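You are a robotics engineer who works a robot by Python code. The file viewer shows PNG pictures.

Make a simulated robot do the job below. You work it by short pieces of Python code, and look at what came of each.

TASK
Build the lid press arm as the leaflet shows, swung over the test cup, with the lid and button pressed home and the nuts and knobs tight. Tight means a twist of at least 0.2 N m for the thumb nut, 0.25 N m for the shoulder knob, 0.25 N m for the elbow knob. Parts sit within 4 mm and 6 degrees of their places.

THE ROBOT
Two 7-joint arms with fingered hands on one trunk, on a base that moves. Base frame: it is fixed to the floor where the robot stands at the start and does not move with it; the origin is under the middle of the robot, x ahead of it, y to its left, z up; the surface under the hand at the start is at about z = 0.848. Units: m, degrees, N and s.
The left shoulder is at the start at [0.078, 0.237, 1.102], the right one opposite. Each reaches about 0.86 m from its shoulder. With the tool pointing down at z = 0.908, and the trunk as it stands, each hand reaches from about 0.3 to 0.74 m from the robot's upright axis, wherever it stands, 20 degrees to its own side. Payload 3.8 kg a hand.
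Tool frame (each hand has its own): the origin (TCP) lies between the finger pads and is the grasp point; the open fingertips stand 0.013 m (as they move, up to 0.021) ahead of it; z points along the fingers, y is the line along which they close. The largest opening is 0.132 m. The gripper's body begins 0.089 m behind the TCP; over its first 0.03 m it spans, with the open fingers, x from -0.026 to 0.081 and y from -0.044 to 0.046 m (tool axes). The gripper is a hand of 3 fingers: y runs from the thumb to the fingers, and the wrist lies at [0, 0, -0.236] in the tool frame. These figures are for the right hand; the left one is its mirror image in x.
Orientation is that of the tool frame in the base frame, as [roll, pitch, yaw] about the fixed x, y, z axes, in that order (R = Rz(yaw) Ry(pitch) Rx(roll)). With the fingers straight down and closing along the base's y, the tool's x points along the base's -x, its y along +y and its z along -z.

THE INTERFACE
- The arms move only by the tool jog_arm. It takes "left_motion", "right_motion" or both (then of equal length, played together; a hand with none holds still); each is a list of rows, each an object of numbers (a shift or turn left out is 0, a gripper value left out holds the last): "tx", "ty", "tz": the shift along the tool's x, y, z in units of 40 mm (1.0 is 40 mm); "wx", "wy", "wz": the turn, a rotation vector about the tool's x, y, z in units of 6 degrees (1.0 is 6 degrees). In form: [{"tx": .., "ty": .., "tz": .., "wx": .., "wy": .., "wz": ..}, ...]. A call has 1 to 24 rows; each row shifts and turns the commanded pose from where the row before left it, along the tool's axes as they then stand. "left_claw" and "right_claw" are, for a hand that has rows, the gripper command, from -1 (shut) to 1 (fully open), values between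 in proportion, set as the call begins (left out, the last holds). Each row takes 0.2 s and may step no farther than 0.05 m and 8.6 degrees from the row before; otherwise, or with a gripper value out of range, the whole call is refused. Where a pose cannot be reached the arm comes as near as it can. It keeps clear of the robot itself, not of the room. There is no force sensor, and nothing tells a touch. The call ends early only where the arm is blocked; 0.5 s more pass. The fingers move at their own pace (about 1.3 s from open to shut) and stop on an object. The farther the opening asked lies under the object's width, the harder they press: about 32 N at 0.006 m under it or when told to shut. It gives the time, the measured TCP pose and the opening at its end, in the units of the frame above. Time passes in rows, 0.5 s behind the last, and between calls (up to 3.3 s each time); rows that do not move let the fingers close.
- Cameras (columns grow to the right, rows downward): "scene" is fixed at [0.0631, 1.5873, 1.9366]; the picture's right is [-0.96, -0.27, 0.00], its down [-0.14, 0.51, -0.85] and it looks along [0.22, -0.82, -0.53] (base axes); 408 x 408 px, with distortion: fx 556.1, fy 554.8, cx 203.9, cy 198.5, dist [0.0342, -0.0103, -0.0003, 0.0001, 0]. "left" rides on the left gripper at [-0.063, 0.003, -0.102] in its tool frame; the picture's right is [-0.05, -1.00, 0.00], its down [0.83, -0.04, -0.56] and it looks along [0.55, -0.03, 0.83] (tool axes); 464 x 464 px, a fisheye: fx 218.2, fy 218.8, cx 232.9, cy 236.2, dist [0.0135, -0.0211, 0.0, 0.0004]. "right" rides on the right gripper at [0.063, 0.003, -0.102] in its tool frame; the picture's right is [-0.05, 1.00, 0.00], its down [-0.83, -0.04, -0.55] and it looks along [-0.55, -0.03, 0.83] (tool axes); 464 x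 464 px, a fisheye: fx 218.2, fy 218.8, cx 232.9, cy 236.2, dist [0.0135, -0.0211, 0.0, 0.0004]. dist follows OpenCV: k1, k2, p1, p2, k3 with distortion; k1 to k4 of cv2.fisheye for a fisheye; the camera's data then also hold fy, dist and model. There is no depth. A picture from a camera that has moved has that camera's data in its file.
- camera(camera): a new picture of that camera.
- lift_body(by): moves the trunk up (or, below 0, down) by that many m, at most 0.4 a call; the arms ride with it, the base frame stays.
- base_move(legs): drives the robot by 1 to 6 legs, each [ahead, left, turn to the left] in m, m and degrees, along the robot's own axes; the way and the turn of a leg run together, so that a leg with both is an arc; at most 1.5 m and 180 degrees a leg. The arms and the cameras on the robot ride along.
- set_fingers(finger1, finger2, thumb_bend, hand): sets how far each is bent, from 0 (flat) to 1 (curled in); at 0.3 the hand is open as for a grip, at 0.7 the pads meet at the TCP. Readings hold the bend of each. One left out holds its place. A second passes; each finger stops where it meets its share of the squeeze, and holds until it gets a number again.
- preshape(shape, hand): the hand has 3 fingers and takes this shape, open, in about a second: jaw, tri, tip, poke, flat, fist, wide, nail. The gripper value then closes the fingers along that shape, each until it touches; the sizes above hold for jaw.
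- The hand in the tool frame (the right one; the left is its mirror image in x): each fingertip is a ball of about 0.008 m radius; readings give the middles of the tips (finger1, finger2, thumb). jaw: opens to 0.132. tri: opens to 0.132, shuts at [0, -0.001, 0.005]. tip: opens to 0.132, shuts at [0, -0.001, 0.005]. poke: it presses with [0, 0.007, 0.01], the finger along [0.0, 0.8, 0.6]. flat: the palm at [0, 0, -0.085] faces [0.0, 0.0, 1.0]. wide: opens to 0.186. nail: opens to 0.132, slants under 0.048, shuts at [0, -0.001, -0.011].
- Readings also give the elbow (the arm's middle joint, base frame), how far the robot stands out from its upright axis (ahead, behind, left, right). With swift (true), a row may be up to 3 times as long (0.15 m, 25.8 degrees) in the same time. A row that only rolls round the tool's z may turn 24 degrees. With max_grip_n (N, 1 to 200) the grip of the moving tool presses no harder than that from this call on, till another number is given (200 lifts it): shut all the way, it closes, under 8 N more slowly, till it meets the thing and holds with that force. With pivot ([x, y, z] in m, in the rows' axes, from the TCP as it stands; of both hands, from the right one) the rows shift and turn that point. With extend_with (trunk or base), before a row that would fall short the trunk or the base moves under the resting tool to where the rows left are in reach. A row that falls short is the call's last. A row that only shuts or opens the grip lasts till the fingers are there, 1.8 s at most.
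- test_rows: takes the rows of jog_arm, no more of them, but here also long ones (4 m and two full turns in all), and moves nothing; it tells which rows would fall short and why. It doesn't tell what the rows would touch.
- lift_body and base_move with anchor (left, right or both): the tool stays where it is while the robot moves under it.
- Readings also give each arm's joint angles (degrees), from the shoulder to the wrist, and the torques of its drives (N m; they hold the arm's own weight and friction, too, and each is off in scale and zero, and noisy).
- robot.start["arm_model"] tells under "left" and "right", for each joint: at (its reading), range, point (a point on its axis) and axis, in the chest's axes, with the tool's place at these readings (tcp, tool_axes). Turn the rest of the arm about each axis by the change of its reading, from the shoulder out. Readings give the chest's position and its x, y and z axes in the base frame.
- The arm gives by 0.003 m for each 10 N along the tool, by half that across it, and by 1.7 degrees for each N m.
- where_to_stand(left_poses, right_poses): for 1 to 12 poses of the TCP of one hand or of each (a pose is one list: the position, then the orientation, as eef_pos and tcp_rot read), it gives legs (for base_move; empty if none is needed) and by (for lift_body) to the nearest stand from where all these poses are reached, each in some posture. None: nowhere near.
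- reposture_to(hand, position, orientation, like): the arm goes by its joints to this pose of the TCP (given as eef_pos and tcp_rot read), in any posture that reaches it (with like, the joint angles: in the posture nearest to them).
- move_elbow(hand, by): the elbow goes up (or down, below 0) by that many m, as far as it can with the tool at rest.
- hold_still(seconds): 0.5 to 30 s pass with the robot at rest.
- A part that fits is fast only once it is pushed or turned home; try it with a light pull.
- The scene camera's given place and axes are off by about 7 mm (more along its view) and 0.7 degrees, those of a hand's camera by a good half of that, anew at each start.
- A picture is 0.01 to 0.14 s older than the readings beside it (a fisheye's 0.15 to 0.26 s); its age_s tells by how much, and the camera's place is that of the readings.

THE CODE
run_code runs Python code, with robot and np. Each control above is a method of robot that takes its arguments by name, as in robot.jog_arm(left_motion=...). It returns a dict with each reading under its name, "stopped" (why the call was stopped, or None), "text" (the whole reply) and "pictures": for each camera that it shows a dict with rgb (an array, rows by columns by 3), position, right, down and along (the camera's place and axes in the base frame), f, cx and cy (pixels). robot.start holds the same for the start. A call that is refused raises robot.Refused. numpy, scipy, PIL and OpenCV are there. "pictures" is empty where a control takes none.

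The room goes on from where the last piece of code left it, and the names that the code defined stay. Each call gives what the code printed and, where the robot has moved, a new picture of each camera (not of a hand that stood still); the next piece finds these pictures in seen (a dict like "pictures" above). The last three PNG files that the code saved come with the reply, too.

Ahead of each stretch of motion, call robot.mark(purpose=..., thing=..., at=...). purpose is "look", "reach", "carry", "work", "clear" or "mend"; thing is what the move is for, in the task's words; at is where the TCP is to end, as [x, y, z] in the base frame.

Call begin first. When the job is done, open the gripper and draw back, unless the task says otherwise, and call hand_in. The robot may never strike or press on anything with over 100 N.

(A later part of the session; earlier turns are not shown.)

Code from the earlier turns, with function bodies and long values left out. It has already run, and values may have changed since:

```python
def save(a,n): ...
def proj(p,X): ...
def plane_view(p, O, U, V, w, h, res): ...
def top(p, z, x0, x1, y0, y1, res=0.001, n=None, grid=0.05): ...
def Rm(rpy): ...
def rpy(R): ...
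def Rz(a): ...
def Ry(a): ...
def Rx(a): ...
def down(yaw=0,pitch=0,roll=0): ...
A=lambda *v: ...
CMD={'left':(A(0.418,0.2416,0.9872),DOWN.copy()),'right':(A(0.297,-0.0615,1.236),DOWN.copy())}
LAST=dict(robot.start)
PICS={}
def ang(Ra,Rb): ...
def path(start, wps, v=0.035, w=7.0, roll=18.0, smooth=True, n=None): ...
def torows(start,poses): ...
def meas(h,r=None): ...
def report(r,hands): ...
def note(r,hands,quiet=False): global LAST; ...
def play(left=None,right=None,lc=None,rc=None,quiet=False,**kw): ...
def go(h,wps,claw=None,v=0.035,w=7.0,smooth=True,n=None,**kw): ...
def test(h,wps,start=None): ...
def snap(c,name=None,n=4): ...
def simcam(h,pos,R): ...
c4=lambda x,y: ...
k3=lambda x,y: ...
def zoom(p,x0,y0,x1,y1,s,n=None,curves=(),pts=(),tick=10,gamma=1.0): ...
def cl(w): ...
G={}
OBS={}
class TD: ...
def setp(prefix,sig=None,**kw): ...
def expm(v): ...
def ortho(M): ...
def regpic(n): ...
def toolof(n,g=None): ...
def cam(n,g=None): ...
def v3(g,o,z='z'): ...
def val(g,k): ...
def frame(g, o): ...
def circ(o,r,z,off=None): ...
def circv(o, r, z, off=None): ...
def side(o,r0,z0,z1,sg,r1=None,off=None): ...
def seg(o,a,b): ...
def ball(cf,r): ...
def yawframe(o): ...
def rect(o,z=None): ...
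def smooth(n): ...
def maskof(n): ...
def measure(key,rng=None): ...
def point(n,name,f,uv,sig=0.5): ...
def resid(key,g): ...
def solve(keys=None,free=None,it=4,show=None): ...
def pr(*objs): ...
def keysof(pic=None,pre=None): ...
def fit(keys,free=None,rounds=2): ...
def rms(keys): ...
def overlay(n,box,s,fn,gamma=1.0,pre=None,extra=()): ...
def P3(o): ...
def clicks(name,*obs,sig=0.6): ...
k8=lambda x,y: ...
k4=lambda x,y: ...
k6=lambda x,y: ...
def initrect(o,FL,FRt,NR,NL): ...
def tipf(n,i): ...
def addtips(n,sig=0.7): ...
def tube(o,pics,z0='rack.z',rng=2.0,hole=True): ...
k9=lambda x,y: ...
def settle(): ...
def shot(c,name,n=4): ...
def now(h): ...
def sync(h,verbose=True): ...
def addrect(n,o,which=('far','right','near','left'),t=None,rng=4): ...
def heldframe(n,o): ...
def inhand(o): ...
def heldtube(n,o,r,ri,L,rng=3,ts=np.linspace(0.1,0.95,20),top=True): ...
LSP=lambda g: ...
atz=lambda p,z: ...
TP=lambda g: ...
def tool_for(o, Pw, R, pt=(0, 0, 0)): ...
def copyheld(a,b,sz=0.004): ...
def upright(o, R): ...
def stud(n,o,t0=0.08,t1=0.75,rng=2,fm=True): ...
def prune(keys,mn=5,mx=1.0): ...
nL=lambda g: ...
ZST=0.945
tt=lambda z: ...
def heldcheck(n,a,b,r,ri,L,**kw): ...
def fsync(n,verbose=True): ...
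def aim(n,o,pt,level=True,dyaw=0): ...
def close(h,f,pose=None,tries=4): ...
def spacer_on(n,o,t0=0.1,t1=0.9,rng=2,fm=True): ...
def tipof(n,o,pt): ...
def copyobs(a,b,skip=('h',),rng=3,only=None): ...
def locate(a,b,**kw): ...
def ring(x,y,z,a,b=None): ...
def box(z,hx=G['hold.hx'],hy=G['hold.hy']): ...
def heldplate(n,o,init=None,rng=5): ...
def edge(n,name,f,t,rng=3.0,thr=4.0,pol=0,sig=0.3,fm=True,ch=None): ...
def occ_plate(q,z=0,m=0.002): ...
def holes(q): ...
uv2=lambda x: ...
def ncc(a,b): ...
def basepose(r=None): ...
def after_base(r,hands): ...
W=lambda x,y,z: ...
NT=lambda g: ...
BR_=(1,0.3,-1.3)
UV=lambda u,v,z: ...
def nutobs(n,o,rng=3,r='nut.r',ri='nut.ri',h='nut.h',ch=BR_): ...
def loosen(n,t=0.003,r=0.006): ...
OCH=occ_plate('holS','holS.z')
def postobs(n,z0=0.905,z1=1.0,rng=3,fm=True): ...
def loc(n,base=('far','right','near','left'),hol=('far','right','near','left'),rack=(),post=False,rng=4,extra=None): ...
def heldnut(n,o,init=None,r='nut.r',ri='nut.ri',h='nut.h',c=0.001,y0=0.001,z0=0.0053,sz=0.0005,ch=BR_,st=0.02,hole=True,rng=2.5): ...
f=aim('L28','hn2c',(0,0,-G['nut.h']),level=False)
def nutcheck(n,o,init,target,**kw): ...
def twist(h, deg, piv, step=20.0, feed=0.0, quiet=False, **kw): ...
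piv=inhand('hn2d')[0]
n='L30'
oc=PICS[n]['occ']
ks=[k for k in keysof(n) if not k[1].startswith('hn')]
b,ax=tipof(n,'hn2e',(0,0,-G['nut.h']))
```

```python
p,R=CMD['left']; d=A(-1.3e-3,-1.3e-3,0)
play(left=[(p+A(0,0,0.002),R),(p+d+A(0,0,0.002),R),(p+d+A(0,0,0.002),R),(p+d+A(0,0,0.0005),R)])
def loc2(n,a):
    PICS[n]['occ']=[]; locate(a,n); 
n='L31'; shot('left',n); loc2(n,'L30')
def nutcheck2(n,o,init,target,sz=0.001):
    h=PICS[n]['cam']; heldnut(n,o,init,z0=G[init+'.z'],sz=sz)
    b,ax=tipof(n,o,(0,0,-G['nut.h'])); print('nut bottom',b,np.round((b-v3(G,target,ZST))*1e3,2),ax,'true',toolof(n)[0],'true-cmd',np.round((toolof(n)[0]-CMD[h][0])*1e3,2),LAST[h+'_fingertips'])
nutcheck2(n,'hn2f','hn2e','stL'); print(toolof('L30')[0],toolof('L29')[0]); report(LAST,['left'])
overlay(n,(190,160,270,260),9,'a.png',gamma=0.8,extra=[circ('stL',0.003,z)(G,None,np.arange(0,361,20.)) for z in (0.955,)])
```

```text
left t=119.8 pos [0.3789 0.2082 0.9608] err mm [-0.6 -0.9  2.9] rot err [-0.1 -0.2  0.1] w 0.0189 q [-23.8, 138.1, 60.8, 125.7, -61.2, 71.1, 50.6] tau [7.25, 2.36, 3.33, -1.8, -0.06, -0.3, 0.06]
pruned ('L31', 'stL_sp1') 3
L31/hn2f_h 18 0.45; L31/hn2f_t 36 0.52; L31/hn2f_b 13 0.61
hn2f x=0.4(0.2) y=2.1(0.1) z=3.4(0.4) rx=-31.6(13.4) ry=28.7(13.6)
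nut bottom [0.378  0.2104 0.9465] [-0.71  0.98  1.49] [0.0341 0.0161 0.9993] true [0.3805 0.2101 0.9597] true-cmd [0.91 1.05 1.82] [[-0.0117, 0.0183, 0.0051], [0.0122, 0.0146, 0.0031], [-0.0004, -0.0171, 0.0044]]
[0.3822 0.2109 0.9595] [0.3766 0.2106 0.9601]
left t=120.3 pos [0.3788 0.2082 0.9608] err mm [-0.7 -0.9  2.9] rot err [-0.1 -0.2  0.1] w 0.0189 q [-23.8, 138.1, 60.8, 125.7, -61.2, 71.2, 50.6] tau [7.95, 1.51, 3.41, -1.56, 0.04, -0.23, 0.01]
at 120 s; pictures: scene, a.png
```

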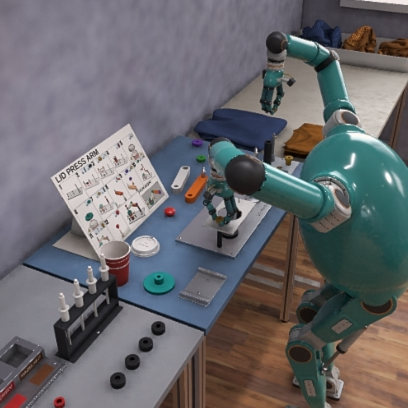

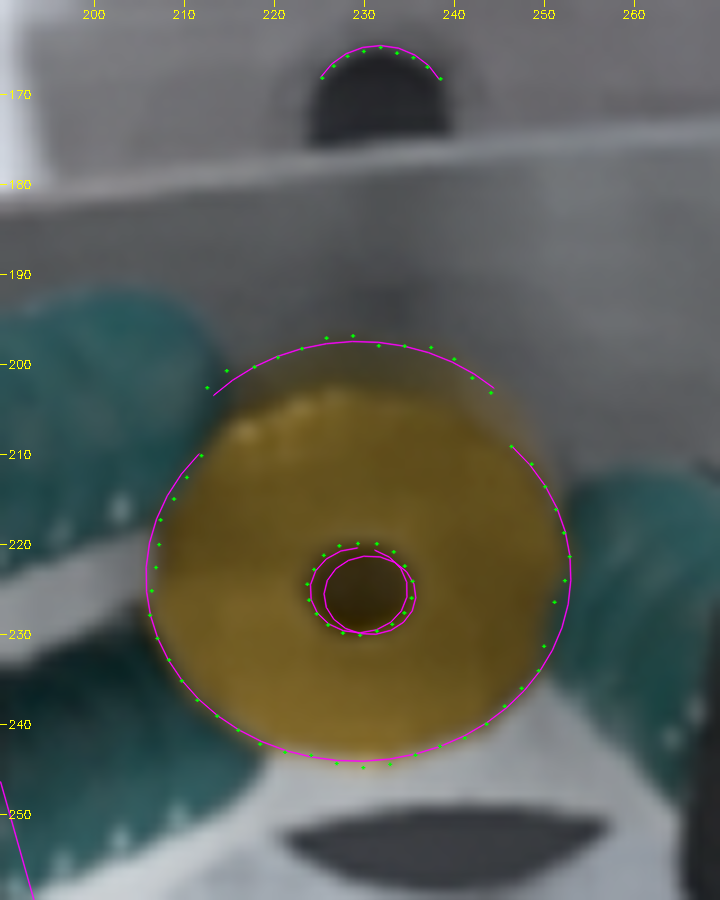

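```python
p,R=CMD['left']; d=A(0.65e-3,-0.2e-3,0)
play(left=[(p+A(0,0,0.002),R),(p+d+A(0,0,0.002),R),(p+d+A(0,0,0.002),R),(p+d,R)])
n='L32'; shot('left',n); loc2(n,'L31'); nutcheck2(n,'hn2g','hn2f','stL'); report(LAST,['left'])
overlay(n,(190,160,270,260),9,'a.png',gamma=0.8,extra=[circ('stL',0.003,z)(G,None,np.arange(0,361,20.)) for z in (0.955,)])
```

```text
left t=121.3 pos [0.3799 0.208  0.9604] err mm [-0.3 -0.9  2.5] rot err [-0.1 -0.2  0.1] w 0.0189 q [-23.7, 138.3, 60.8, 125.6, -61.1, 71.0, 50.6] tau [7.49, 2.5, 3.35, -1.73, -0.07, -0.36, 0.04]
L32/hn2g_h 18 0.41; L32/hn2g_t 35 0.52; L32/hn2g_b 12 0.54
hn2g x=0.1(0.2) y=2.2(0.1) z=3.0(0.4) rx=-30.5(13.4) ry=31.1(13.5)
nut bottom [0.3779 0.2098 0.9469] [-0.82  0.38  1.89] [0.0326 0.019  0.9993] true [0.3803 0.2093 0.9597] true-cmd [0.05 0.4  1.81] [[-0.0117, 0.0183, 0.0051], [0.0122, 0.0146, 0.0031], [-0.0004, -0.0171, 0.0044]]
left t=121.8 pos [0.3798 0.2079 0.9604] err mm [-0.4 -1.   2.5] rot err [-0.1 -0.2  0.1] w 0.0189 q [-23.7, 138.3, 60.8, 125.6, -61.1, 71.1, 50.6] tau [7.24, 2.03, 3.76, -1.97, -0.01, -0.3, -0.04]
at 122 s; pictures: scene, a.png
```

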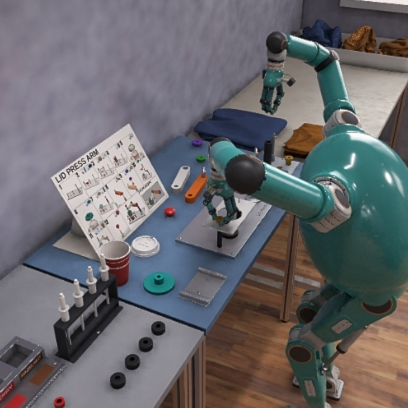

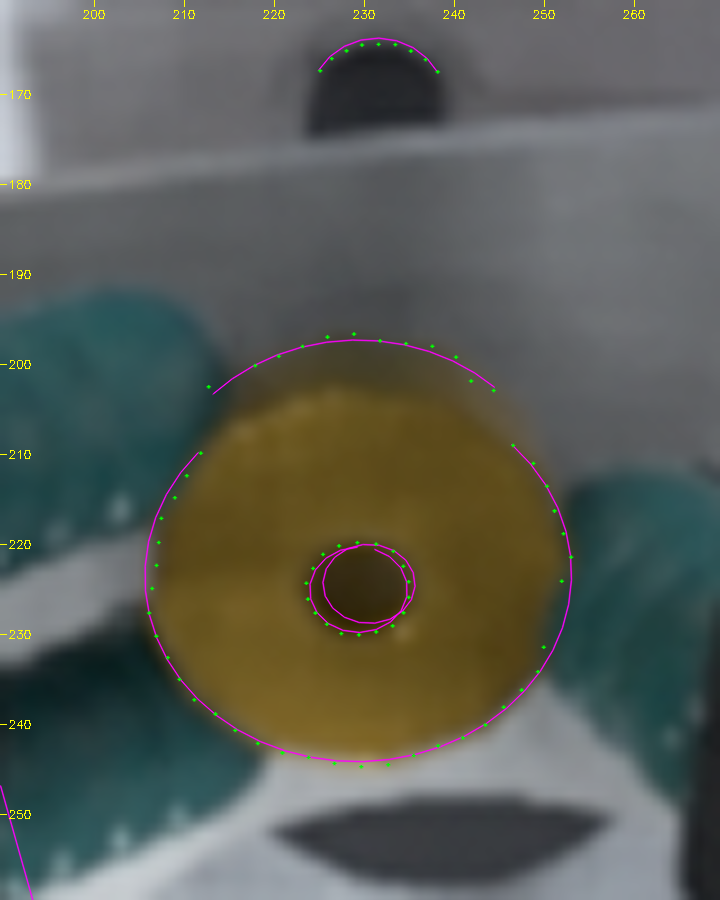

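```python
p,R=CMD['left']
play(left=[(p+A(0.0006,0,0),R)],quiet=True)
twist('left',110,A(0.0007,0.0021),step=14)
n='L33'; shot('left',n); loc(n); G['hn2g.z']=0.004; nutcheck2(n,'hn2h','hn2g','stL',sz=0.0005); report(LAST,['left'])
overlay(n,(130,120,330,320),5,'a.png',gamma=0.8,extra=[circ('stL',0.003,z)(G,None,np.arange(0,361,20.)) for z in (0.955,)])
```

```text
left t=124.3 pos [0.3783 0.2052 0.9592] err mm [ 0.5 -1.7  1.3] rot err [-0.1 -0.1 -0. ] w 0.0189 q [-32.5, 136.7, 71.1, 125.6, -64.2, 75.2, -56.6] tau [8.15, 0.49, 3.7, -1.45, 0.02, 0.01, 0.0]
pruned ('L33', 'base_right') 0
L33/base_far 13 0.07; L33/base_near 14 0.52; L33/base_left 17 0.30; L33/holS_far 34 0.36; L33/holS_right 18 0.35; L33/holS_near 17 0.33; L33/holS_left 15 0.33
pL33 tx=0.6(0.1) ty=-0.1(0.1) tz=-0.6(0.1) rx=2.3(1.0) ry=4.4(0.6) rz=1.1(0.6)
L33/hn2h_h 18 0.63; L33/hn2h_t 37 0.52; L33/hn2h_b 12 0.29
hn2h x=0.7(0.2) y=2.3(0.1) z=4.1(0.3) rx=-34.0(13.7) ry=18.3(13.2)
nut bottom [0.3802 0.2084 0.9466] [ 1.48 -0.93  1.59] [-0.005  -0.0389  0.9992] true [0.3792 0.2059 0.9605] true-cmd [ 1.45 -1.01  2.59] [[-0.0117, 0.0183, 0.0051], [0.0117, 0.0157, 0.0043], [-0.0004, -0.0171, 0.0044]]
left t=124.8 pos [0.3781 0.2054 0.9594] err mm [ 0.3 -1.5  1.5] rot err [-0.1 -0.1 -0. ] w 0.0189 q [-32.5, 136.6, 71.1, 125.7, -64.2, 75.2, -56.6] tau [8.0, 0.82, 3.59, -1.88, -0.05, 0.04, -0.02]
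at 125 s; pictures: scene, left, a.png
```

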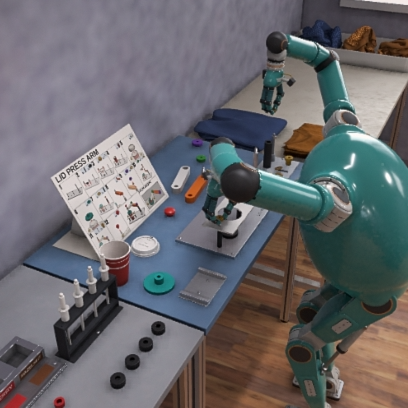

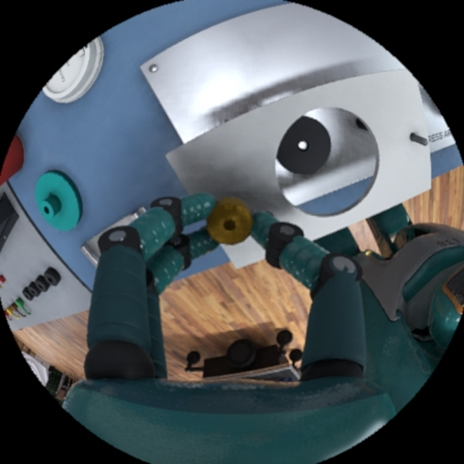

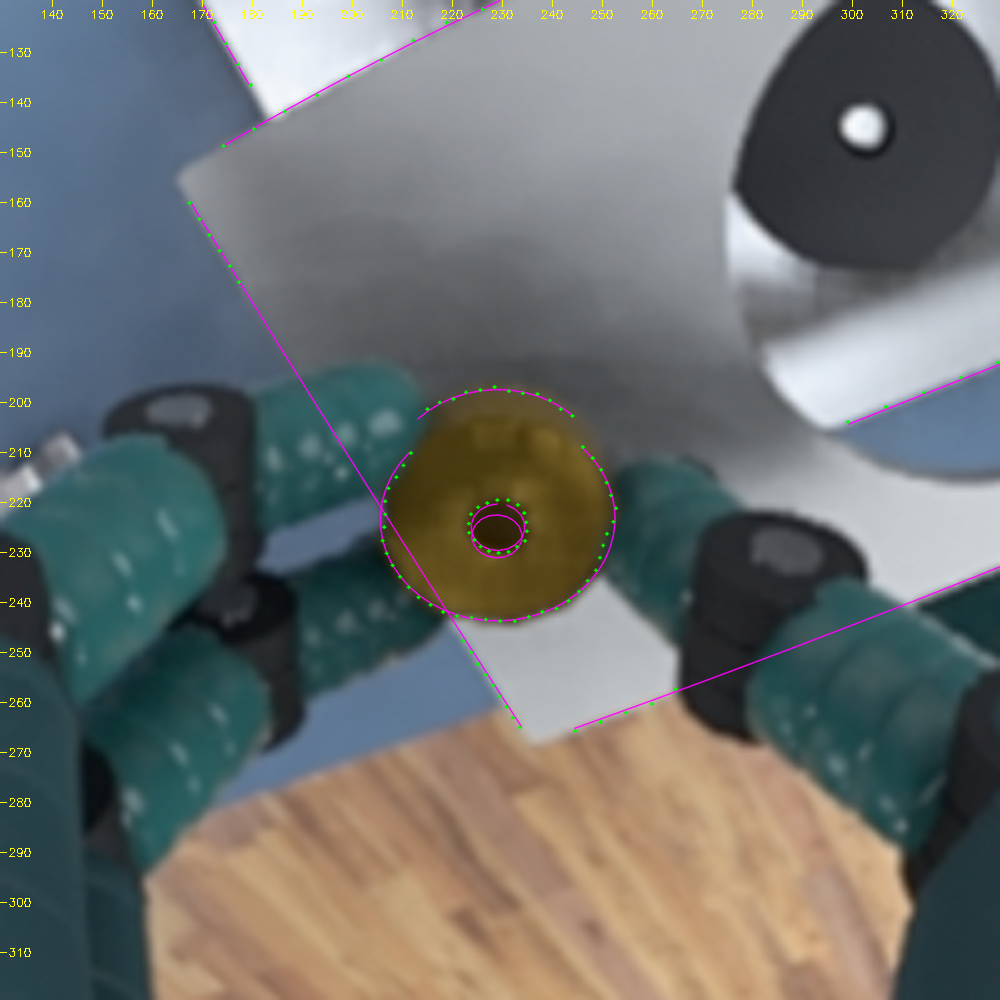

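```python
p,R=CMD['left']
play(left=[(p+A(0,0,0.002),R),(p+A(0,0,0.004),R)])
n='L34'; shot('left',n); loc2(n,'L33'); nutcheck2(n,'hn2i','hn2h','stL',sz=0.0005); report(LAST,['left'])
for m in ('L28','L29','L30','L31','L32','L33','L34'): print(m,'fit z %.4f'%toolof(m)[0][2],'given %.4f'%(toolof(m)[0][2]-G['p'+m+'.tz']),'read %.4f'%PICS[m]['tcp'][0][2],'cmd %.4f'%PICS[m]['cmd'][0][2])
save(np.hstack([zoom(PICS['L33'],190,180,270,260,9,gamma=0.7),zoom(PICS[n],190,180,270,260,9,gamma=0.7)]),'a.png')
```

```text
left t=125.6 pos [0.3777 0.2053 0.9625] err mm [-0.1 -1.6  0.6] rot err [-0.1 -0.1 -0. ] w 0.0182 q [-32.2, 136.4, 71.2, 125.7, -63.8, 75.6, -56.7] tau [8.91, 0.93, 4.4, -2.66, -0.1, -0.08, 0.02]
L34/hn2i_h 18 0.59; L34/hn2i_t 35 0.55; L34/hn2i_b 12 0.26
hn2i x=0.7(0.2) y=2.2(0.1) z=4.7(0.3) rx=-42.7(13.8) ry=6.2(13.0)
nut bottom [0.3795 0.2101 0.9483] [0.74 0.73 3.31] [-0.022  -0.0338  0.9992] true [0.3784 0.2077 0.9628] true-cmd [0.61 0.8  0.85] [[-0.0125, 0.0177, 0.005], [0.0117, 0.0157, 0.0043], [-0.0004, -0.0171, 0.0044]]
left t=126.1 pos [0.3778 0.2053 0.9624] err mm [ 0.  -1.6  0.5] rot err [-0.1 -0.1 -0. ] w 0.0181 q [-32.2, 136.4, 71.2, 125.6, -63.8, 75.6, -56.8] tau [8.66, 1.0, 4.87, -2.44, -0.01, -0.12, -0.04]
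L28 fit z 0.9647 given 0.9654 read 0.9654 cmd 0.9668
L29 fit z 0.9601 given 0.9612 read 0.9607 cmd 0.9574
L30 fit z 0.9595 given 0.9600 read 0.9603 cmd 0.9574
L31 fit z 0.9597 given 0.9598 read 0.9608 cmd 0.9579
L32 fit z 0.9597 given 0.9616 read 0.9604 cmd 0.9579
L33 fit z 0.9605 given 0.9611 read 0.9594 cmd 0.9579
L34 fit z 0.9628 given 0.9625 read 0.9624 cmd 0.9619
at 126 s; pictures: scene, a.png
```

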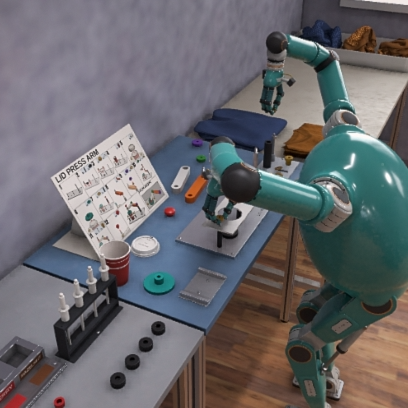

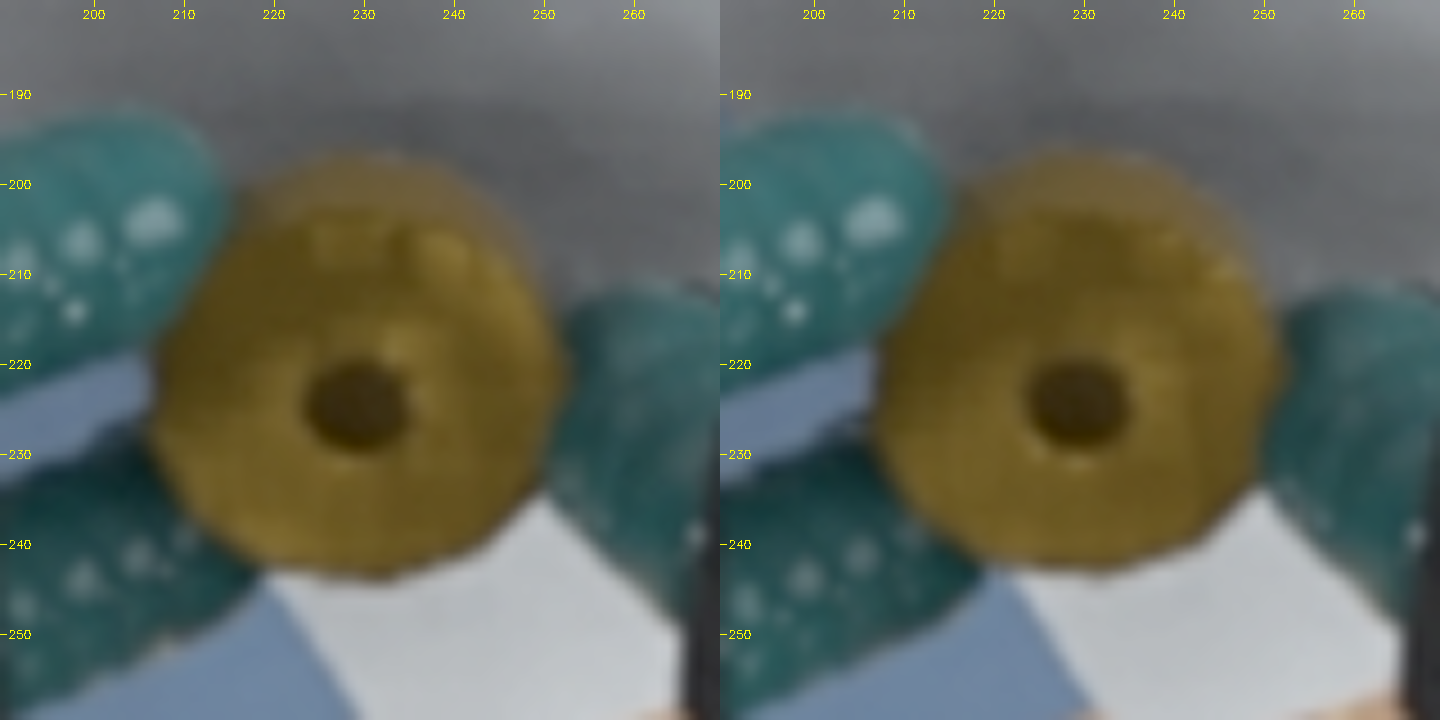

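```python
robot.mark(purpose='mend',thing='thumb nut',at=CMD['left'][0].tolist())
piv=A(0.0009,0.0021)
twist('left',-228,piv,step=23)
n='L35'; shot('left',n); loc2(n,'L29'); G['hn2i.z']=0.005; nutcheck2(n,'hn2j','hn2i','stL',sz=0.0005); report(LAST,['left'])
overlay(n,(30,60,330,300),4,'a.png',gamma=0.8,extra=[circ('stL',0.003,z)(G,None,np.arange(0,361,20.)) for z in (0.958,)]+[circ('stR',0.003,z)(G,None,np.arange(0,361,20.)) for z in (0.945,)])
```

```text
left t=128.5 pos [0.377  0.2092 0.9641] err mm [-0.2 -1.8  2.2] rot err [ 0.3 -0.1 -0.1] w 0.0181 q [-9.8, 142.7, 45.2, 126.5, -54.5, 64.5, 163.5] tau [8.85, 2.99, 4.05, -3.37, 0.07, -0.05, -0.02]
L35/hn2j_h 18 0.46; L35/hn2j_t 34 0.45; L35/hn2j_b 13 0.55
hn2j x=1.1(0.2) y=2.3(0.1) z=5.2(0.3) rx=-19.5(13.7) ry=18.3(13.2)
nut bottom [0.3791 0.2098 0.9472] [0.4  0.43 2.24] [-0.02    0.0082  0.9998] true [0.3775 0.212  0.9623] true-cmd [0.27 0.98 0.38] [[-0.0125, 0.0177, 0.005], [0.0117, 0.0157, 0.0043], [-0.0004, -0.0171, 0.0044]]
left t=129.0 pos [0.3771 0.2093 0.9641] err mm [-0.1 -1.7  2.2] rot err [ 0.3 -0.1 -0.4] w 0.0181 q [-9.8, 142.7, 45.3, 126.5, -54.5, 64.5, 163.3] tau [8.45, 1.54, 3.84, -2.82, 0.03, -0.06, -0.02]
at 129 s; pictures: scene, left, a.png
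```

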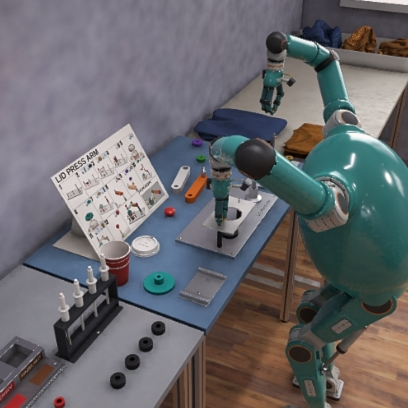

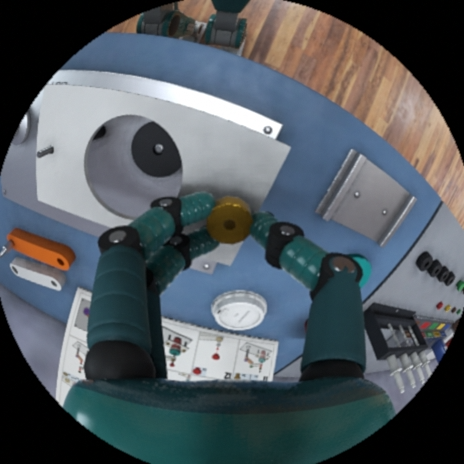

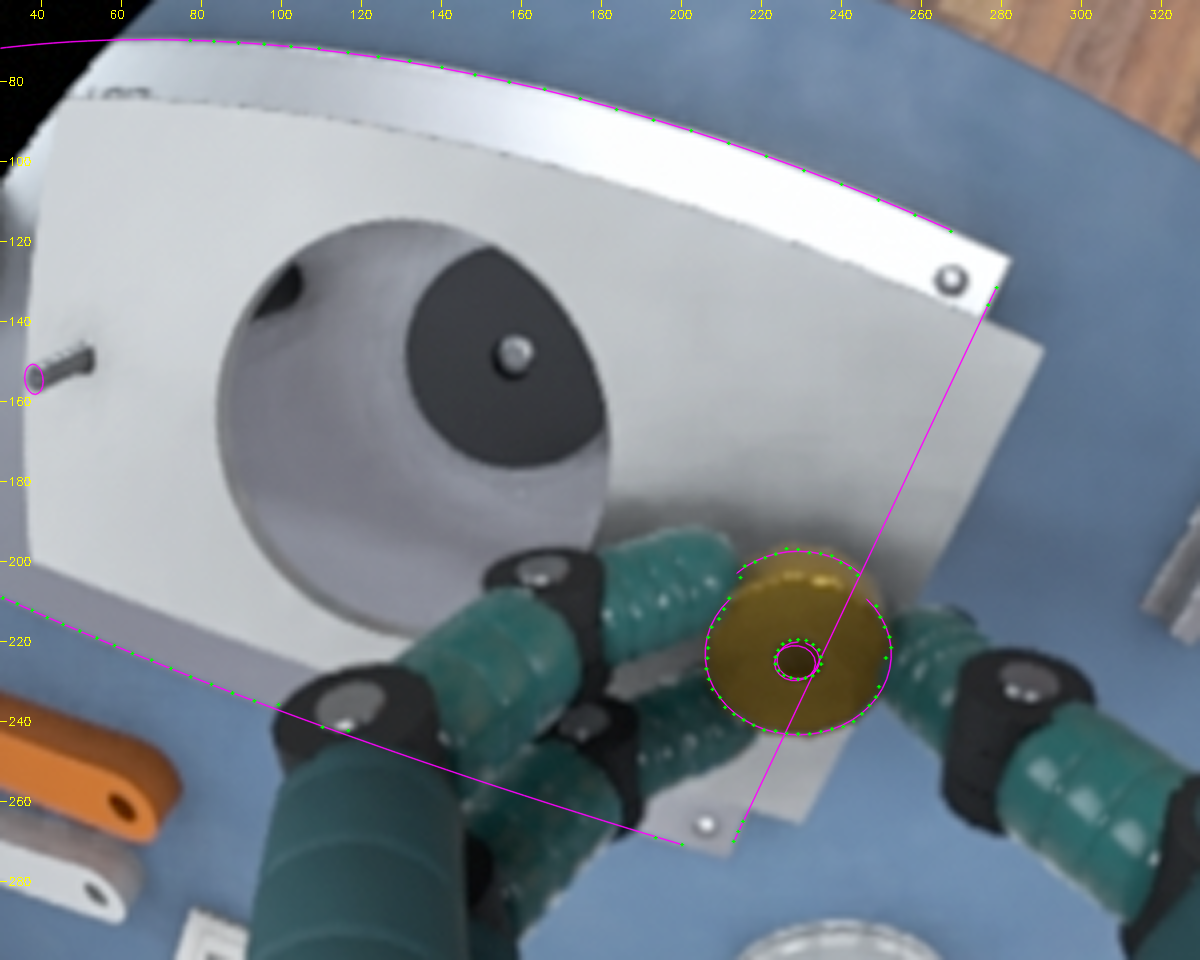

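```python
def isheld(name): return name[0]=='h' and name[:3]!='hol'
def copyobs(a,b,rng=3,only=None):
    oc=PICS[b].get('occ',[])
    for k in keysof(a):
        o=OBS[k]
        if 'pt' in o or k[1].startswith('tip') or isheld(k[1]): continue
        if only is not None and not k[1].startswith(only): continue
        edge(b,k[1],o['f'],o['t0'],rng=rng,thr=o['thr'],fm=o['fm'],sig=o['sig'],pol=o['pol'],ch=o['ch'])
def occ_ball(cf,r):
    def oc(c,X):
        C=cf(); d=X-c; L=np.linalg.norm(d,axis=1); d=d/L[:,None]; s=d@(C-c); return (s<L)&(np.linalg.norm(c+d*s[:,None]-C,axis=1)<r)
    return oc
def holfeat(n,studs=('stR',),rng=2.5,held=0.019,pad=True):
    for k in [k for k in keysof(n) if not isheld(k[1])]: del OBS[k]
    hb=[occ_ball(lambda:toolof(n)[0]+toolof(n)[1]@A(0,0,0.01),held)] if held else []
    PICS[n]['occ']=hb+[OCH]
    addrect(n,'base',t=np.linspace(0.01,0.99,60),rng=rng)
    if pad: edge(n,'padS_t',circv('padS','pad.r','padS.z'),np.arange(95,266,6.)); edge(n,'padS_b',circv('padS','pad.r','base.z'),np.arange(-85,86,6.))
    PICS[n]['occ']=hb
    c=cam(n)['position']; O,R=frame(G,'holS'); e=R.T@(c-O)
    for nm,vis in (('far',e[0]>G['holS.hx']),('near',e[0]<-G['holS.hx']),('left',e[1]>G['holS.hy']),('right',e[1]<-G['holS.hy'])):
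        edge(n,'holS_'+nm,rect('holS')[nm],np.linspace(0.02,0.98,50),rng=rng if not vis else 1.5,thr=6,sig=0.3 if not vis else 0.6)
    edge(n,'holS_R',circv('holS','holS.R','holS.z'),np.arange(-65,66,5.),rng=rng)
    for o in studs:
        for sg in (1,-1): edge(n,o+'_u%d'%sg,side(o,'holS.rs',0.931,0.943,sg),np.linspace(0,1,8),rng=2,fm=False)
    ks=lambda:[k for k in keysof(n) if not isheld(k[1])]
    fit(ks(),free=['p'+n+'.'],rounds=2)
    for k in ks(): OBS[k]['rng']=1.5
    fit(ks(),free=['p'+n+'.'],rounds=1); prune(ks(),mx=0.8)
setp('holS',rs=(0.003,0.0005))
NS=['L28','L29','L30','L31','L32','L33','L34','L35']
import io,contextlib
with contextlib.redirect_stdout(io.StringIO()):
    for m in NS: holfeat(m)
ks=[k for k in OBS if not isheld(k[1])]
solve(ks,it=3); pr('holS','stL','stR','base','padS','mleft','mright'); rms(keysof('L35')); rms(keysof('L33'))
for m,o in zip(NS,['hn2'+c_ for c_ in 'cdefghij']):
    with contextlib.redirect_stdout(io.StringIO()): heldnut(m,o,o,z0=0.005,sz=0.0002,st=0.01)
    b,ax=tipof(m,o,(0,0,-G['nut.h'])); o_,Tt=toolof(m); e=(b-v3(G,'stL',ZST))*1e3; print(m,np.round(e,2),'along/lateral',np.round(Tt.T@(e*[1,1,0]),2)[:2],'tcp z %.4f'%o_[2],np.round(inhand(o)[0]*1e3,1))
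```

```text
holS x=363.9(0.2) y=134.7(0.2) z=930.3(0.3) a=-194.9(0.9) hx=53.2(0.0) hy=96.9(0.0) R=39.5(0.0) rs=2.8(0.1)
stL x=378.8(0.2) y=209.2(0.2) z=944.2(19.9) r=2.8(0.0)
stR x=348.8(0.2) y=59.5(0.2) z=955.4(14.2) r=2.8(0.0)
base x=383.9(0.2) y=32.4(0.2) z=849.3(0.3) a=-198.8(0.8) hx=105.1(0.1) hy=201.1(0.1)
padS x=363.8(0.2) y=134.7(0.2) z=861.2(0.4)
mleft tx=-3.2(0.2) ty=-0.2(0.2) tz=-3.2(0.4) rx=-7.3(0.4) ry=-3.9(0.6) rz=-0.0(0.8)
mright tx=-4.5(0.2) ty=3.8(0.2) tz=1.6(0.4) rx=-2.2(0.6) ry=1.6(0.7) rz=6.1(0.8)
L35/hn2j_h 18 0.79; L35/hn2j_t 34 0.54; L35/hn2j_b 13 0.99; L35/base_far 40 0.13; L35/base_near 36 0.19; L35/base_left 10 0.28; L35/padS_t 29 0.09; L35/holS_far 29 0.24; L35/holS_near 44 0.52; L35/holS_left 35 0.24; L35/holS_right 39 0.33; L35/holS_R 26 0.17
L33/hn2h_h 18 0.92; L33/hn2h_t 37 0.58; L33/hn2h_b 12 1.04; L33/base_far 20 0.07; L33/base_near 20 0.18; L33/base_left 26 0.13; L33/padS_t 27 0.32; L33/padS_b 5 0.38; L33/holS_far 38 0.39; L33/holS_near 22 0.11; L33/holS_left 21 0.15; L33/holS_right 24 0.29; L33/holS_R 26 0.53; L33/stR_u-1 8 0.34
L28 [ 0.4  -0.3   5.87] along/lateral [0.34 0.36] tcp z 0.9653 [0.5 1.7 5. ]
L29 [-0.08  0.1   1.39] along/lateral [-0.06 -0.12] tcp z 0.9606 [0.9 1.6 4.8]
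L30 [0.95 1.23 0.89] along/lateral [-1.48 -0.47] tcp z 0.9600 [0.7 1.9 4.6]
L31 [-0.67  0.58  1.2 ] along/lateral [-0.31  0.83] tcp z 0.9603 [0.6 1.9 4.6]
L32 [-0.61 -0.33  1.31] along/lateral [0.51 0.46] tcp z 0.9603 [0.6 2.  4.6]
L33 [ 0.73 -0.23  1.42] along/lateral [-0.71  0.3 ] tcp z 0.9606 [0.6 2.1 4.8]
L34 [0.65 0.55 3.59] along/lateral [-0.14  0.84] tcp z 0.9629 [0.4 2.1 4.9]
L35 [-0.11 -0.1   3.81] along/lateral [-0.12  0.08] tcp z 0.9631 [0.5 2.2 4.9]
at 129 s; pictures: none, as the robot has not moved
```

```python
fsync('L35'); p,R=CMD['left']; piv=inhand('hn2j')[0]; print(piv)
robot.mark(purpose='work',thing='thumb nut',at=atz(p,0.945).tolist())
play(left=[(atz(p,0.960),R),(atz(p,0.958),R),(atz(p,0.957),R)],quiet=True)
twist('left',336,piv,step=14)
n='L36'; shot('left',n); holfeat(n)
def nutpos(n,o,init,target,z0=0.005,sz=0.0004):
    with contextlib.redirect_stdout(io.StringIO()): heldnut(n,o,init,z0=z0,sz=sz,st=0.01)
    b,ax=tipof(n,o,(0,0,-G['nut.h'])); o_,Tt=toolof(n); e=(b-v3(G,target,ZST))*1e3; h=PICS[n]['cam']
    print(n,'nut',np.round(e,2),'along/lateral',np.round(Tt.T@(e*[1,1,0]),2)[:2],'tcp z %.4f'%o_[2],'inhand',np.round(inhand(o)[0]*1e3,1),'true-cmd',np.round((o_-CMD[h][0])*1e3,2))
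nutpos(n,'hn2k','hn2j','stL'); report(LAST,['left'])
save(np.hstack([zoom(PICS['L35'],190,180,270,260,9,gamma=0.7),zoom(PICS[n],190,180,270,260,9,gamma=0.7)]),'a.png')
```

```text
sync L35 true-cmd [0.57 0.11 1.22] [ 0.52  0.01 -0.43]
[0.0005 0.0022 0.0049]
left t=135.1 pos [0.3767 0.2106 0.9569] err mm [-0.3 -0.  -0.1] rot err [ 0.4 -0.7 -0.3] w 0.0186 q [-40.8, 135.1, 79.7, 126.3, -67.7, 78.7, -163.3] tau [8.49, 1.07, 4.89, -1.45, 0.96, -0.55, -0.06]
pruned ('L36', 'base_right') 0
pruned ('L36', 'base_left') 1
pruned ('L36', 'holS_right') 0
pruned ('L36', 'stR_u1') 0
pruned ('L36', 'stR_u-1') 1
L36 nut [ 0.68  1.26 -1.95] along/lateral [ 1.23 -0.72] tcp z 0.9568 inhand [0.3 1.6 4.3] true-cmd [ 1.03  0.93 -0.25]
left t=135.6 pos [0.3767 0.2106 0.9568] err mm [-0.3 -0.  -0.2] rot err [ 0.4 -0.7 -0.3] w 0.0186 q [-40.8, 135.1, 79.7, 126.3, -67.7, 78.7, -163.3] tau [9.0, 0.78, 5.15, -1.04, 0.8, -0.53, -0.03]
at 136 s; pictures: scene, left, a.png
```

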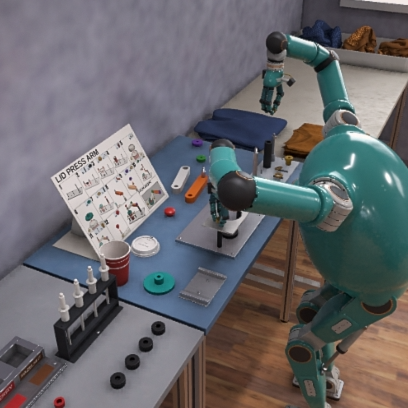

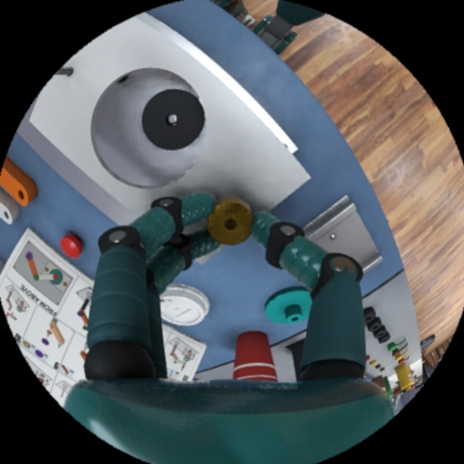

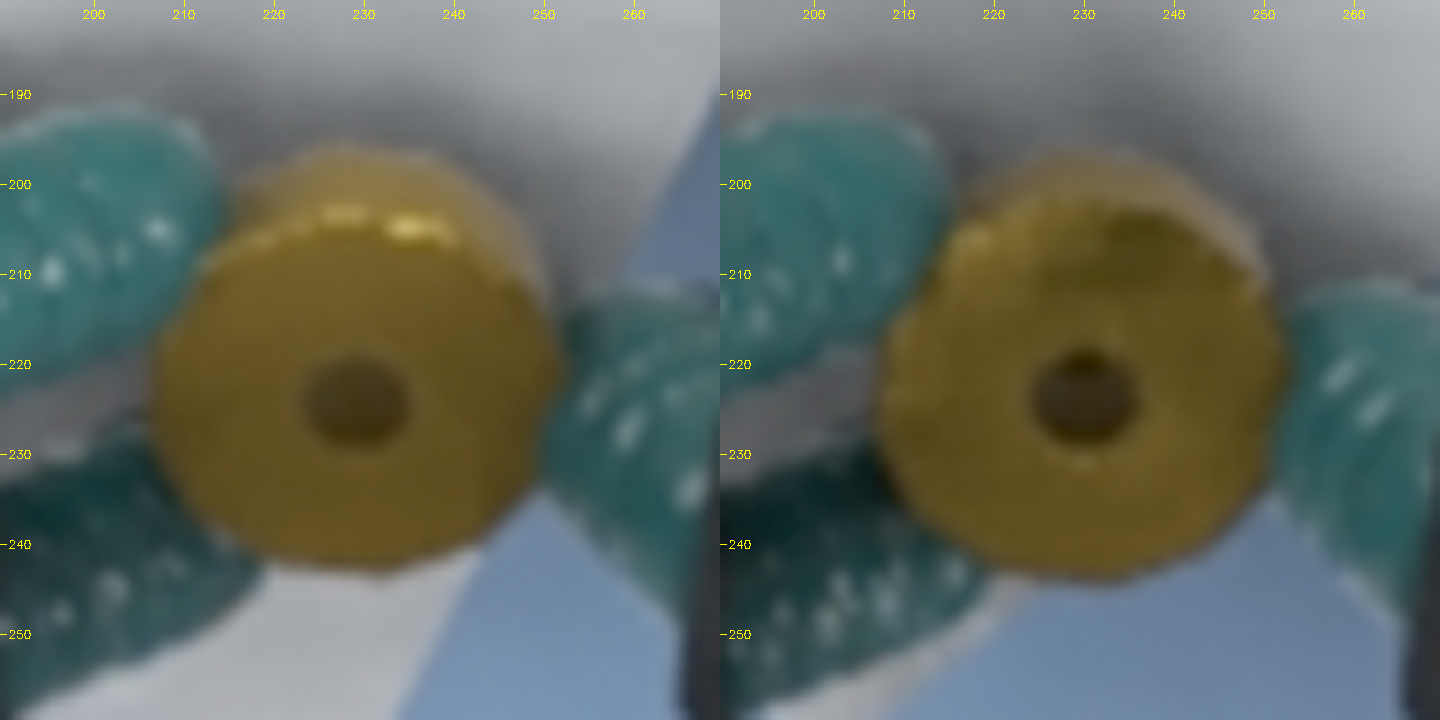

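```python
piv=A(0.0003,0.0018)
play(left=[CMD['left']],lc=cl(0.036),quiet=True)
twist('left',-336,piv,step=24)
n='L37'; shot('left',n); holfeat(n)
def nutfree(n,o,stud,z,r='nut.r',ri='nut.ri',h='nut.h',ch=BR_,rng=4,sz=0.004):
    # nut standing on its stud, height free
    setp(o,x=(G[stud+'.x'],0.0002),y=(G[stud+'.y'],0.0002),z=(z,sz)); oc=PICS[n].get('occ',[]); PICS[n]['occ']=[]
    edge(n,o+'_h',circv(o,ri,lambda g:g[o+'.z']-0.0003),np.arange(0,360,20.),rng=rng,fm=False,sig=0.4)
    edge(n,o+'_t',circv(o,r,lambda g:g[o+'.z']-0.001),np.arange(80,281,8.),rng=rng,fm=False,ch=ch)
    fit(keysof(n,o+'_'),free=[o+'.'],rounds=3); PICS[n]['occ']=oc; rms(keysof(n,o+'_')); pr(o)
    o_,Tt=toolof(n); print('in tool',np.round(Tt.T@(v3(G,o)-o_)*1e3,2))
nutfree(n,'nL37','stL',0.952)
overlay(n,(160,160,310,280),8,'a.png',gamma=0.7)
```

```text
left t=140.0 pos [0.3775 0.2089 0.9573] err mm [-0.2 -2.1  0.3] rot err [ 0.2 -0.3  0.2] w 0.0366 q [-10.6, 142.6, 45.5, 127.0, -55.6, 63.9, 164.6] tau [8.53, 2.48, 3.18, -3.12, 0.09, 0.03, -0.08]
pruned ('L37', 'base_right') 0
pruned ('L37', 'padS_b') 2
pruned ('L37', 'stR_u1') 6
L37/nL37_h 18 0.81; L37/nL37_t 26 0.50
nL37 x=378.9(0.2) y=209.5(0.1) z=947.9(0.3)
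in tool [0.71 1.71 9.48]
at 140 s; pictures: scene, left, a.png
```

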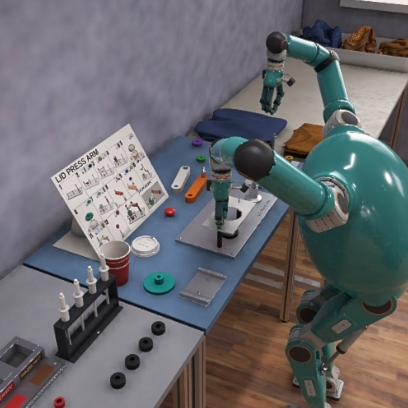

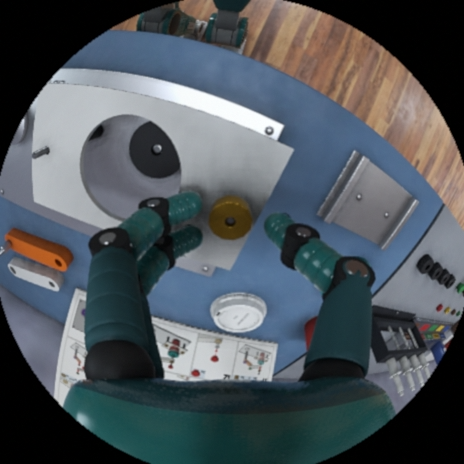

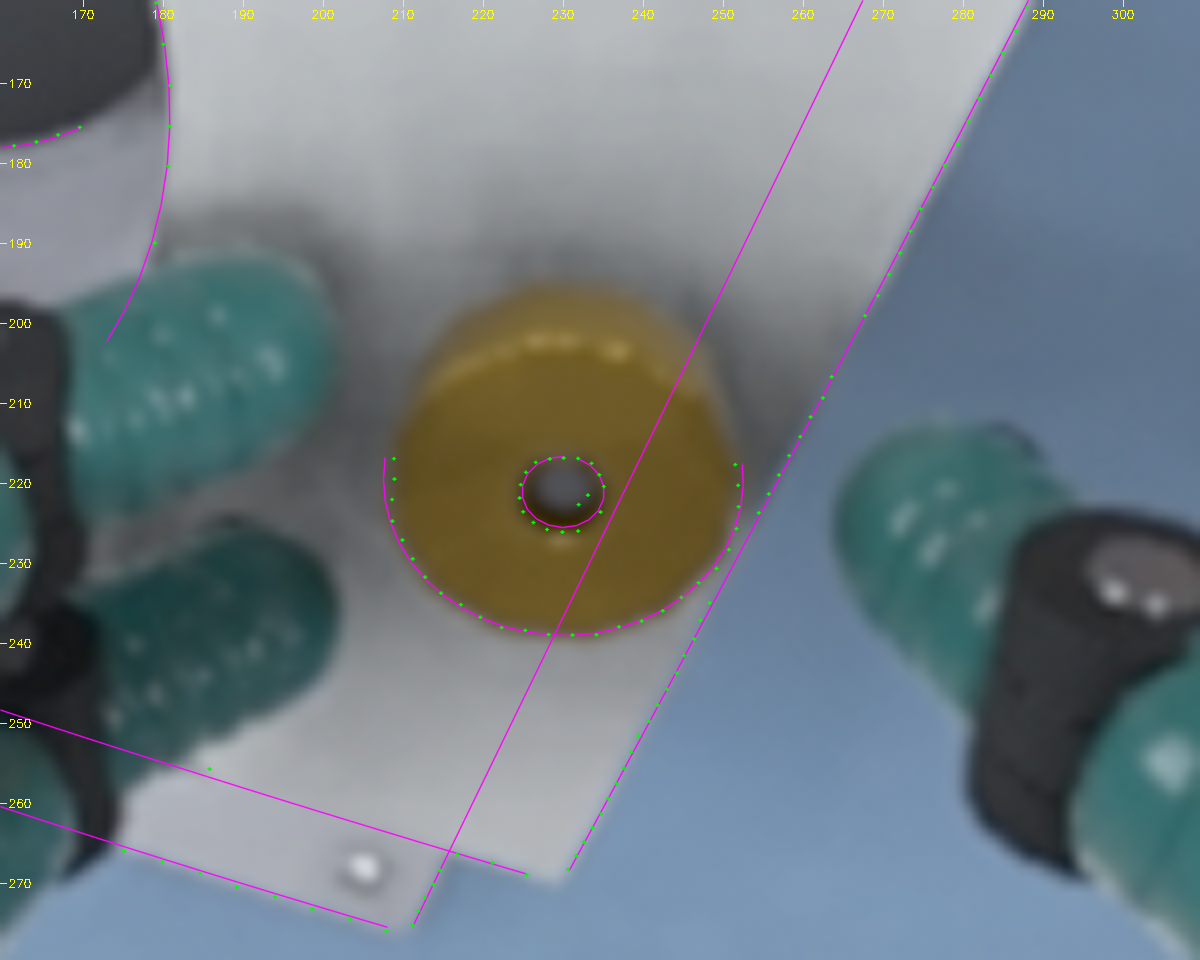

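```python
setp('nutx',h=0.011)
PICS[n]['occ']=[]; edge(n,'nL37_b',circv('nL37','nut.r',lambda g:g['nL37.z']-g['nutx.h']+0.001),np.arange(-50,51,8.),rng=3,fm=False,ch=BR_); fit([(n,'nL37_b')],free=['nutx'],rounds=2); pr('nutx')
fsync('L37'); p,R=CMD['left']; piv=A(0,0.0018,0)
t=v3(G,'stL',G['nL37.z']+0.0035)-R@piv
play(left=[((p+t)/2,R),(t,R)],quiet=True)
close('left',20)
n='L38'; shot('left',n); holfeat(n); nutfree(n,'nL38','stL',0.948)
twist('left',168,piv,step=21,feed=0.001)
n='L39'; shot('left',n); holfeat(n); nutfree(n,'nL39','stL',0.947); print(toolof('L38')[0],toolof('L39')[0],CMD['left'][0]); report(LAST,['left'])
save(np.hstack([overlay(m,(190,180,270,260),9,None,gamma=0.7,pre='nL') for m in ('L38','L39')]),'a.png')
```

```text
nutx h=8.6(0.2)
sync L37 true-cmd [0.2  0.06 0.37] [ 0.46 -0.2  -0.12]
left t=143.2 pos [0.3768 0.2094 0.9497] err mm [-1.7 -1.6 -1.7] rot err [ 0.3 -0.2 -0.1] w 0.0181 q [-11.4, 143.0, 45.1, 127.3, -56.4, 62.6, 164.7] tau [9.13, 1.76, 3.77, -2.82, -0.07, 0.07, 0.05]
tips [[-0.0119, 0.016, 0.0057], [0.0124, 0.0161, 0.0051], [0.0, -0.0169, 0.0035]]
pruned ('L38', 'base_right') 0
pruned ('L38', 'stR_u1') 4
L38/nL38_h 18 1.87; L38/nL38_t 24 1.19
nL38 x=378.8(0.2) y=209.6(0.1) z=947.5(0.3)
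in tool [0.74 1.27 2.88]
left t=145.6 pos [0.3777 0.2076 0.9496] err mm [-1.7  0.1 -0.8] rot err [ 0.1 -0.3 -0.3] w 0.0181 q [-30.1, 137.7, 66.2, 126.3, -64.7, 72.0, 2.8] tau [9.34, 1.29, 4.69, -1.95, 0.1, -0.33, -0.02]
pruned ('L39', 'base_near') 4
pruned ('L39', 'stR_u1') 1
L39/nL39_h 18 1.98; L39/nL39_t 24 1.19
nL39 x=378.5(0.2) y=209.2(0.1) z=947.0(0.3)
in tool [0.56 1.27 2.64]
[0.3779 0.2107 0.9504] [0.3794 0.2082 0.9497] [0.3794 0.2075 0.9504]
left t=146.1 pos [0.3777 0.2076 0.9496] err mm [-1.7  0.1 -0.8] rot err [ 0.2 -0.2 -0.1] w 0.0182 q [-30.1, 137.7, 66.2, 126.3, -64.6, 72.0, 3.0] tau [9.4, 1.46, 4.65, -1.8, 0.29, -0.2, 0.04]
at 146 s; pictures: scene, left, a.png
```

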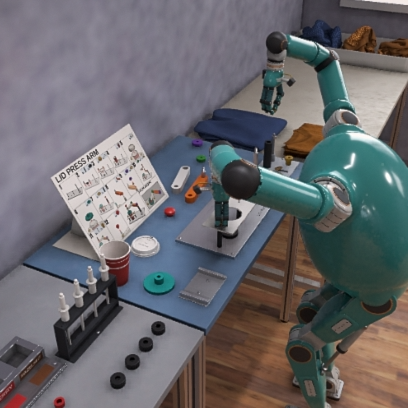

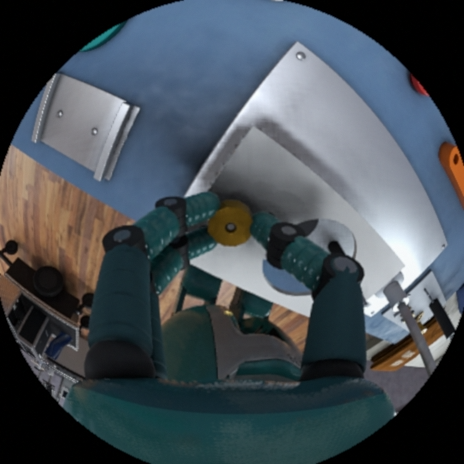

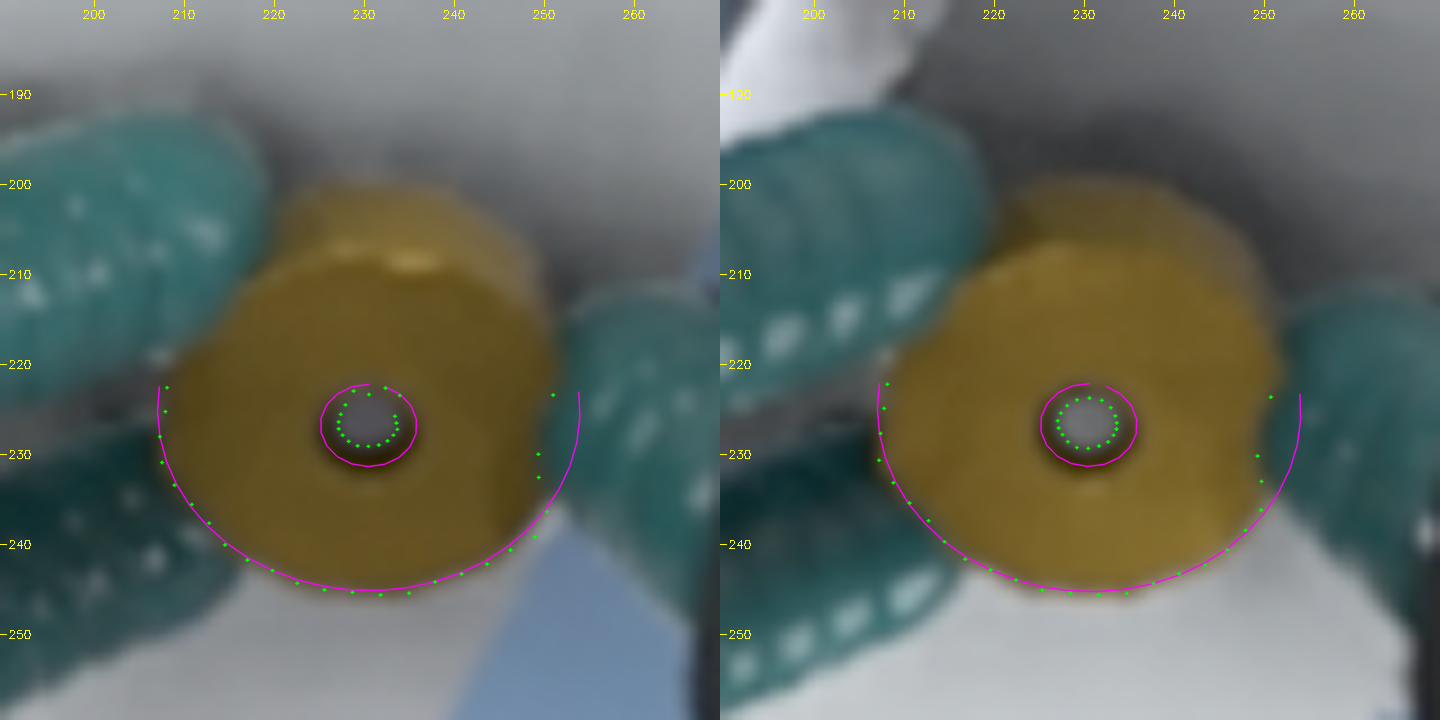

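```python
def nutfree(n,o,stud,z,r='nut.r',ri='nut.ri',h='nut.h',ch=BR_,rng=4,sz=0.004,arc=np.arange(90,271,8.)):
    setp(o,x=(G[stud+'.x'],0.0001),y=(G[stud+'.y'],0.0001),z=(z,sz)); oc=PICS[n].get('occ',[]); PICS[n]['occ']=[]
    for k in keysof(n,o+'_'): del OBS[k]
    edge(n,o+'_t',circv(o,r,lambda g:g[o+'.z']-0.001),arc,rng=rng,fm=False,ch=ch)
    fit(keysof(n,o+'_'),free=[o+'.'],rounds=3); PICS[n]['occ']=oc
    o_,Tt=toolof(n); print(o,'top z %.4f'%G[o+'.z'],'in tool',np.round(Tt.T@(v3(G,o)-o_)*1e3,2),'rms %.2f'%np.sqrt(np.mean(resid((n,o+'_t'),G)**2)))
def quiet(f,*a,**k):
    with contextlib.redirect_stdout(io.StringIO()): return f(*a,**k)
twist('left',168,piv,step=21,feed=0.001)
play(left=[CMD['left']],lc=cl(0.034),quiet=True)
twist('left',-336,piv,step=24,quiet=True)
n='L40'; shot('left',n); quiet(holfeat,n); nutfree('L37','nL37','stL',0.948); nutfree(n,'nL40','stL',0.946)
save(np.hstack([overlay(m,(190,180,270,260),9,None,gamma=0.7,pre='nL') for m in ('L37','L40')]),'a.png')
```

```text
left t=148.6 pos [0.3767 0.2089 0.9489] err mm [-1.1 -1.8 -0.5] rot err [ 0.2 -0.1 -0.1] w 0.0182 q [-42.6, 135.4, 80.0, 126.5, -68.7, 77.8, -162.8] tau [9.0, -0.04, 4.28, -1.2, 0.05, -0.15, 0.0]
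nL37 top z 0.9480 in tool [0.6  1.76 9.4 ] rms 0.39
nL40 top z 0.9472 in tool [0.47 1.2  2.  ] rms 0.35
at 153 s; pictures: scene, left, a.png
```

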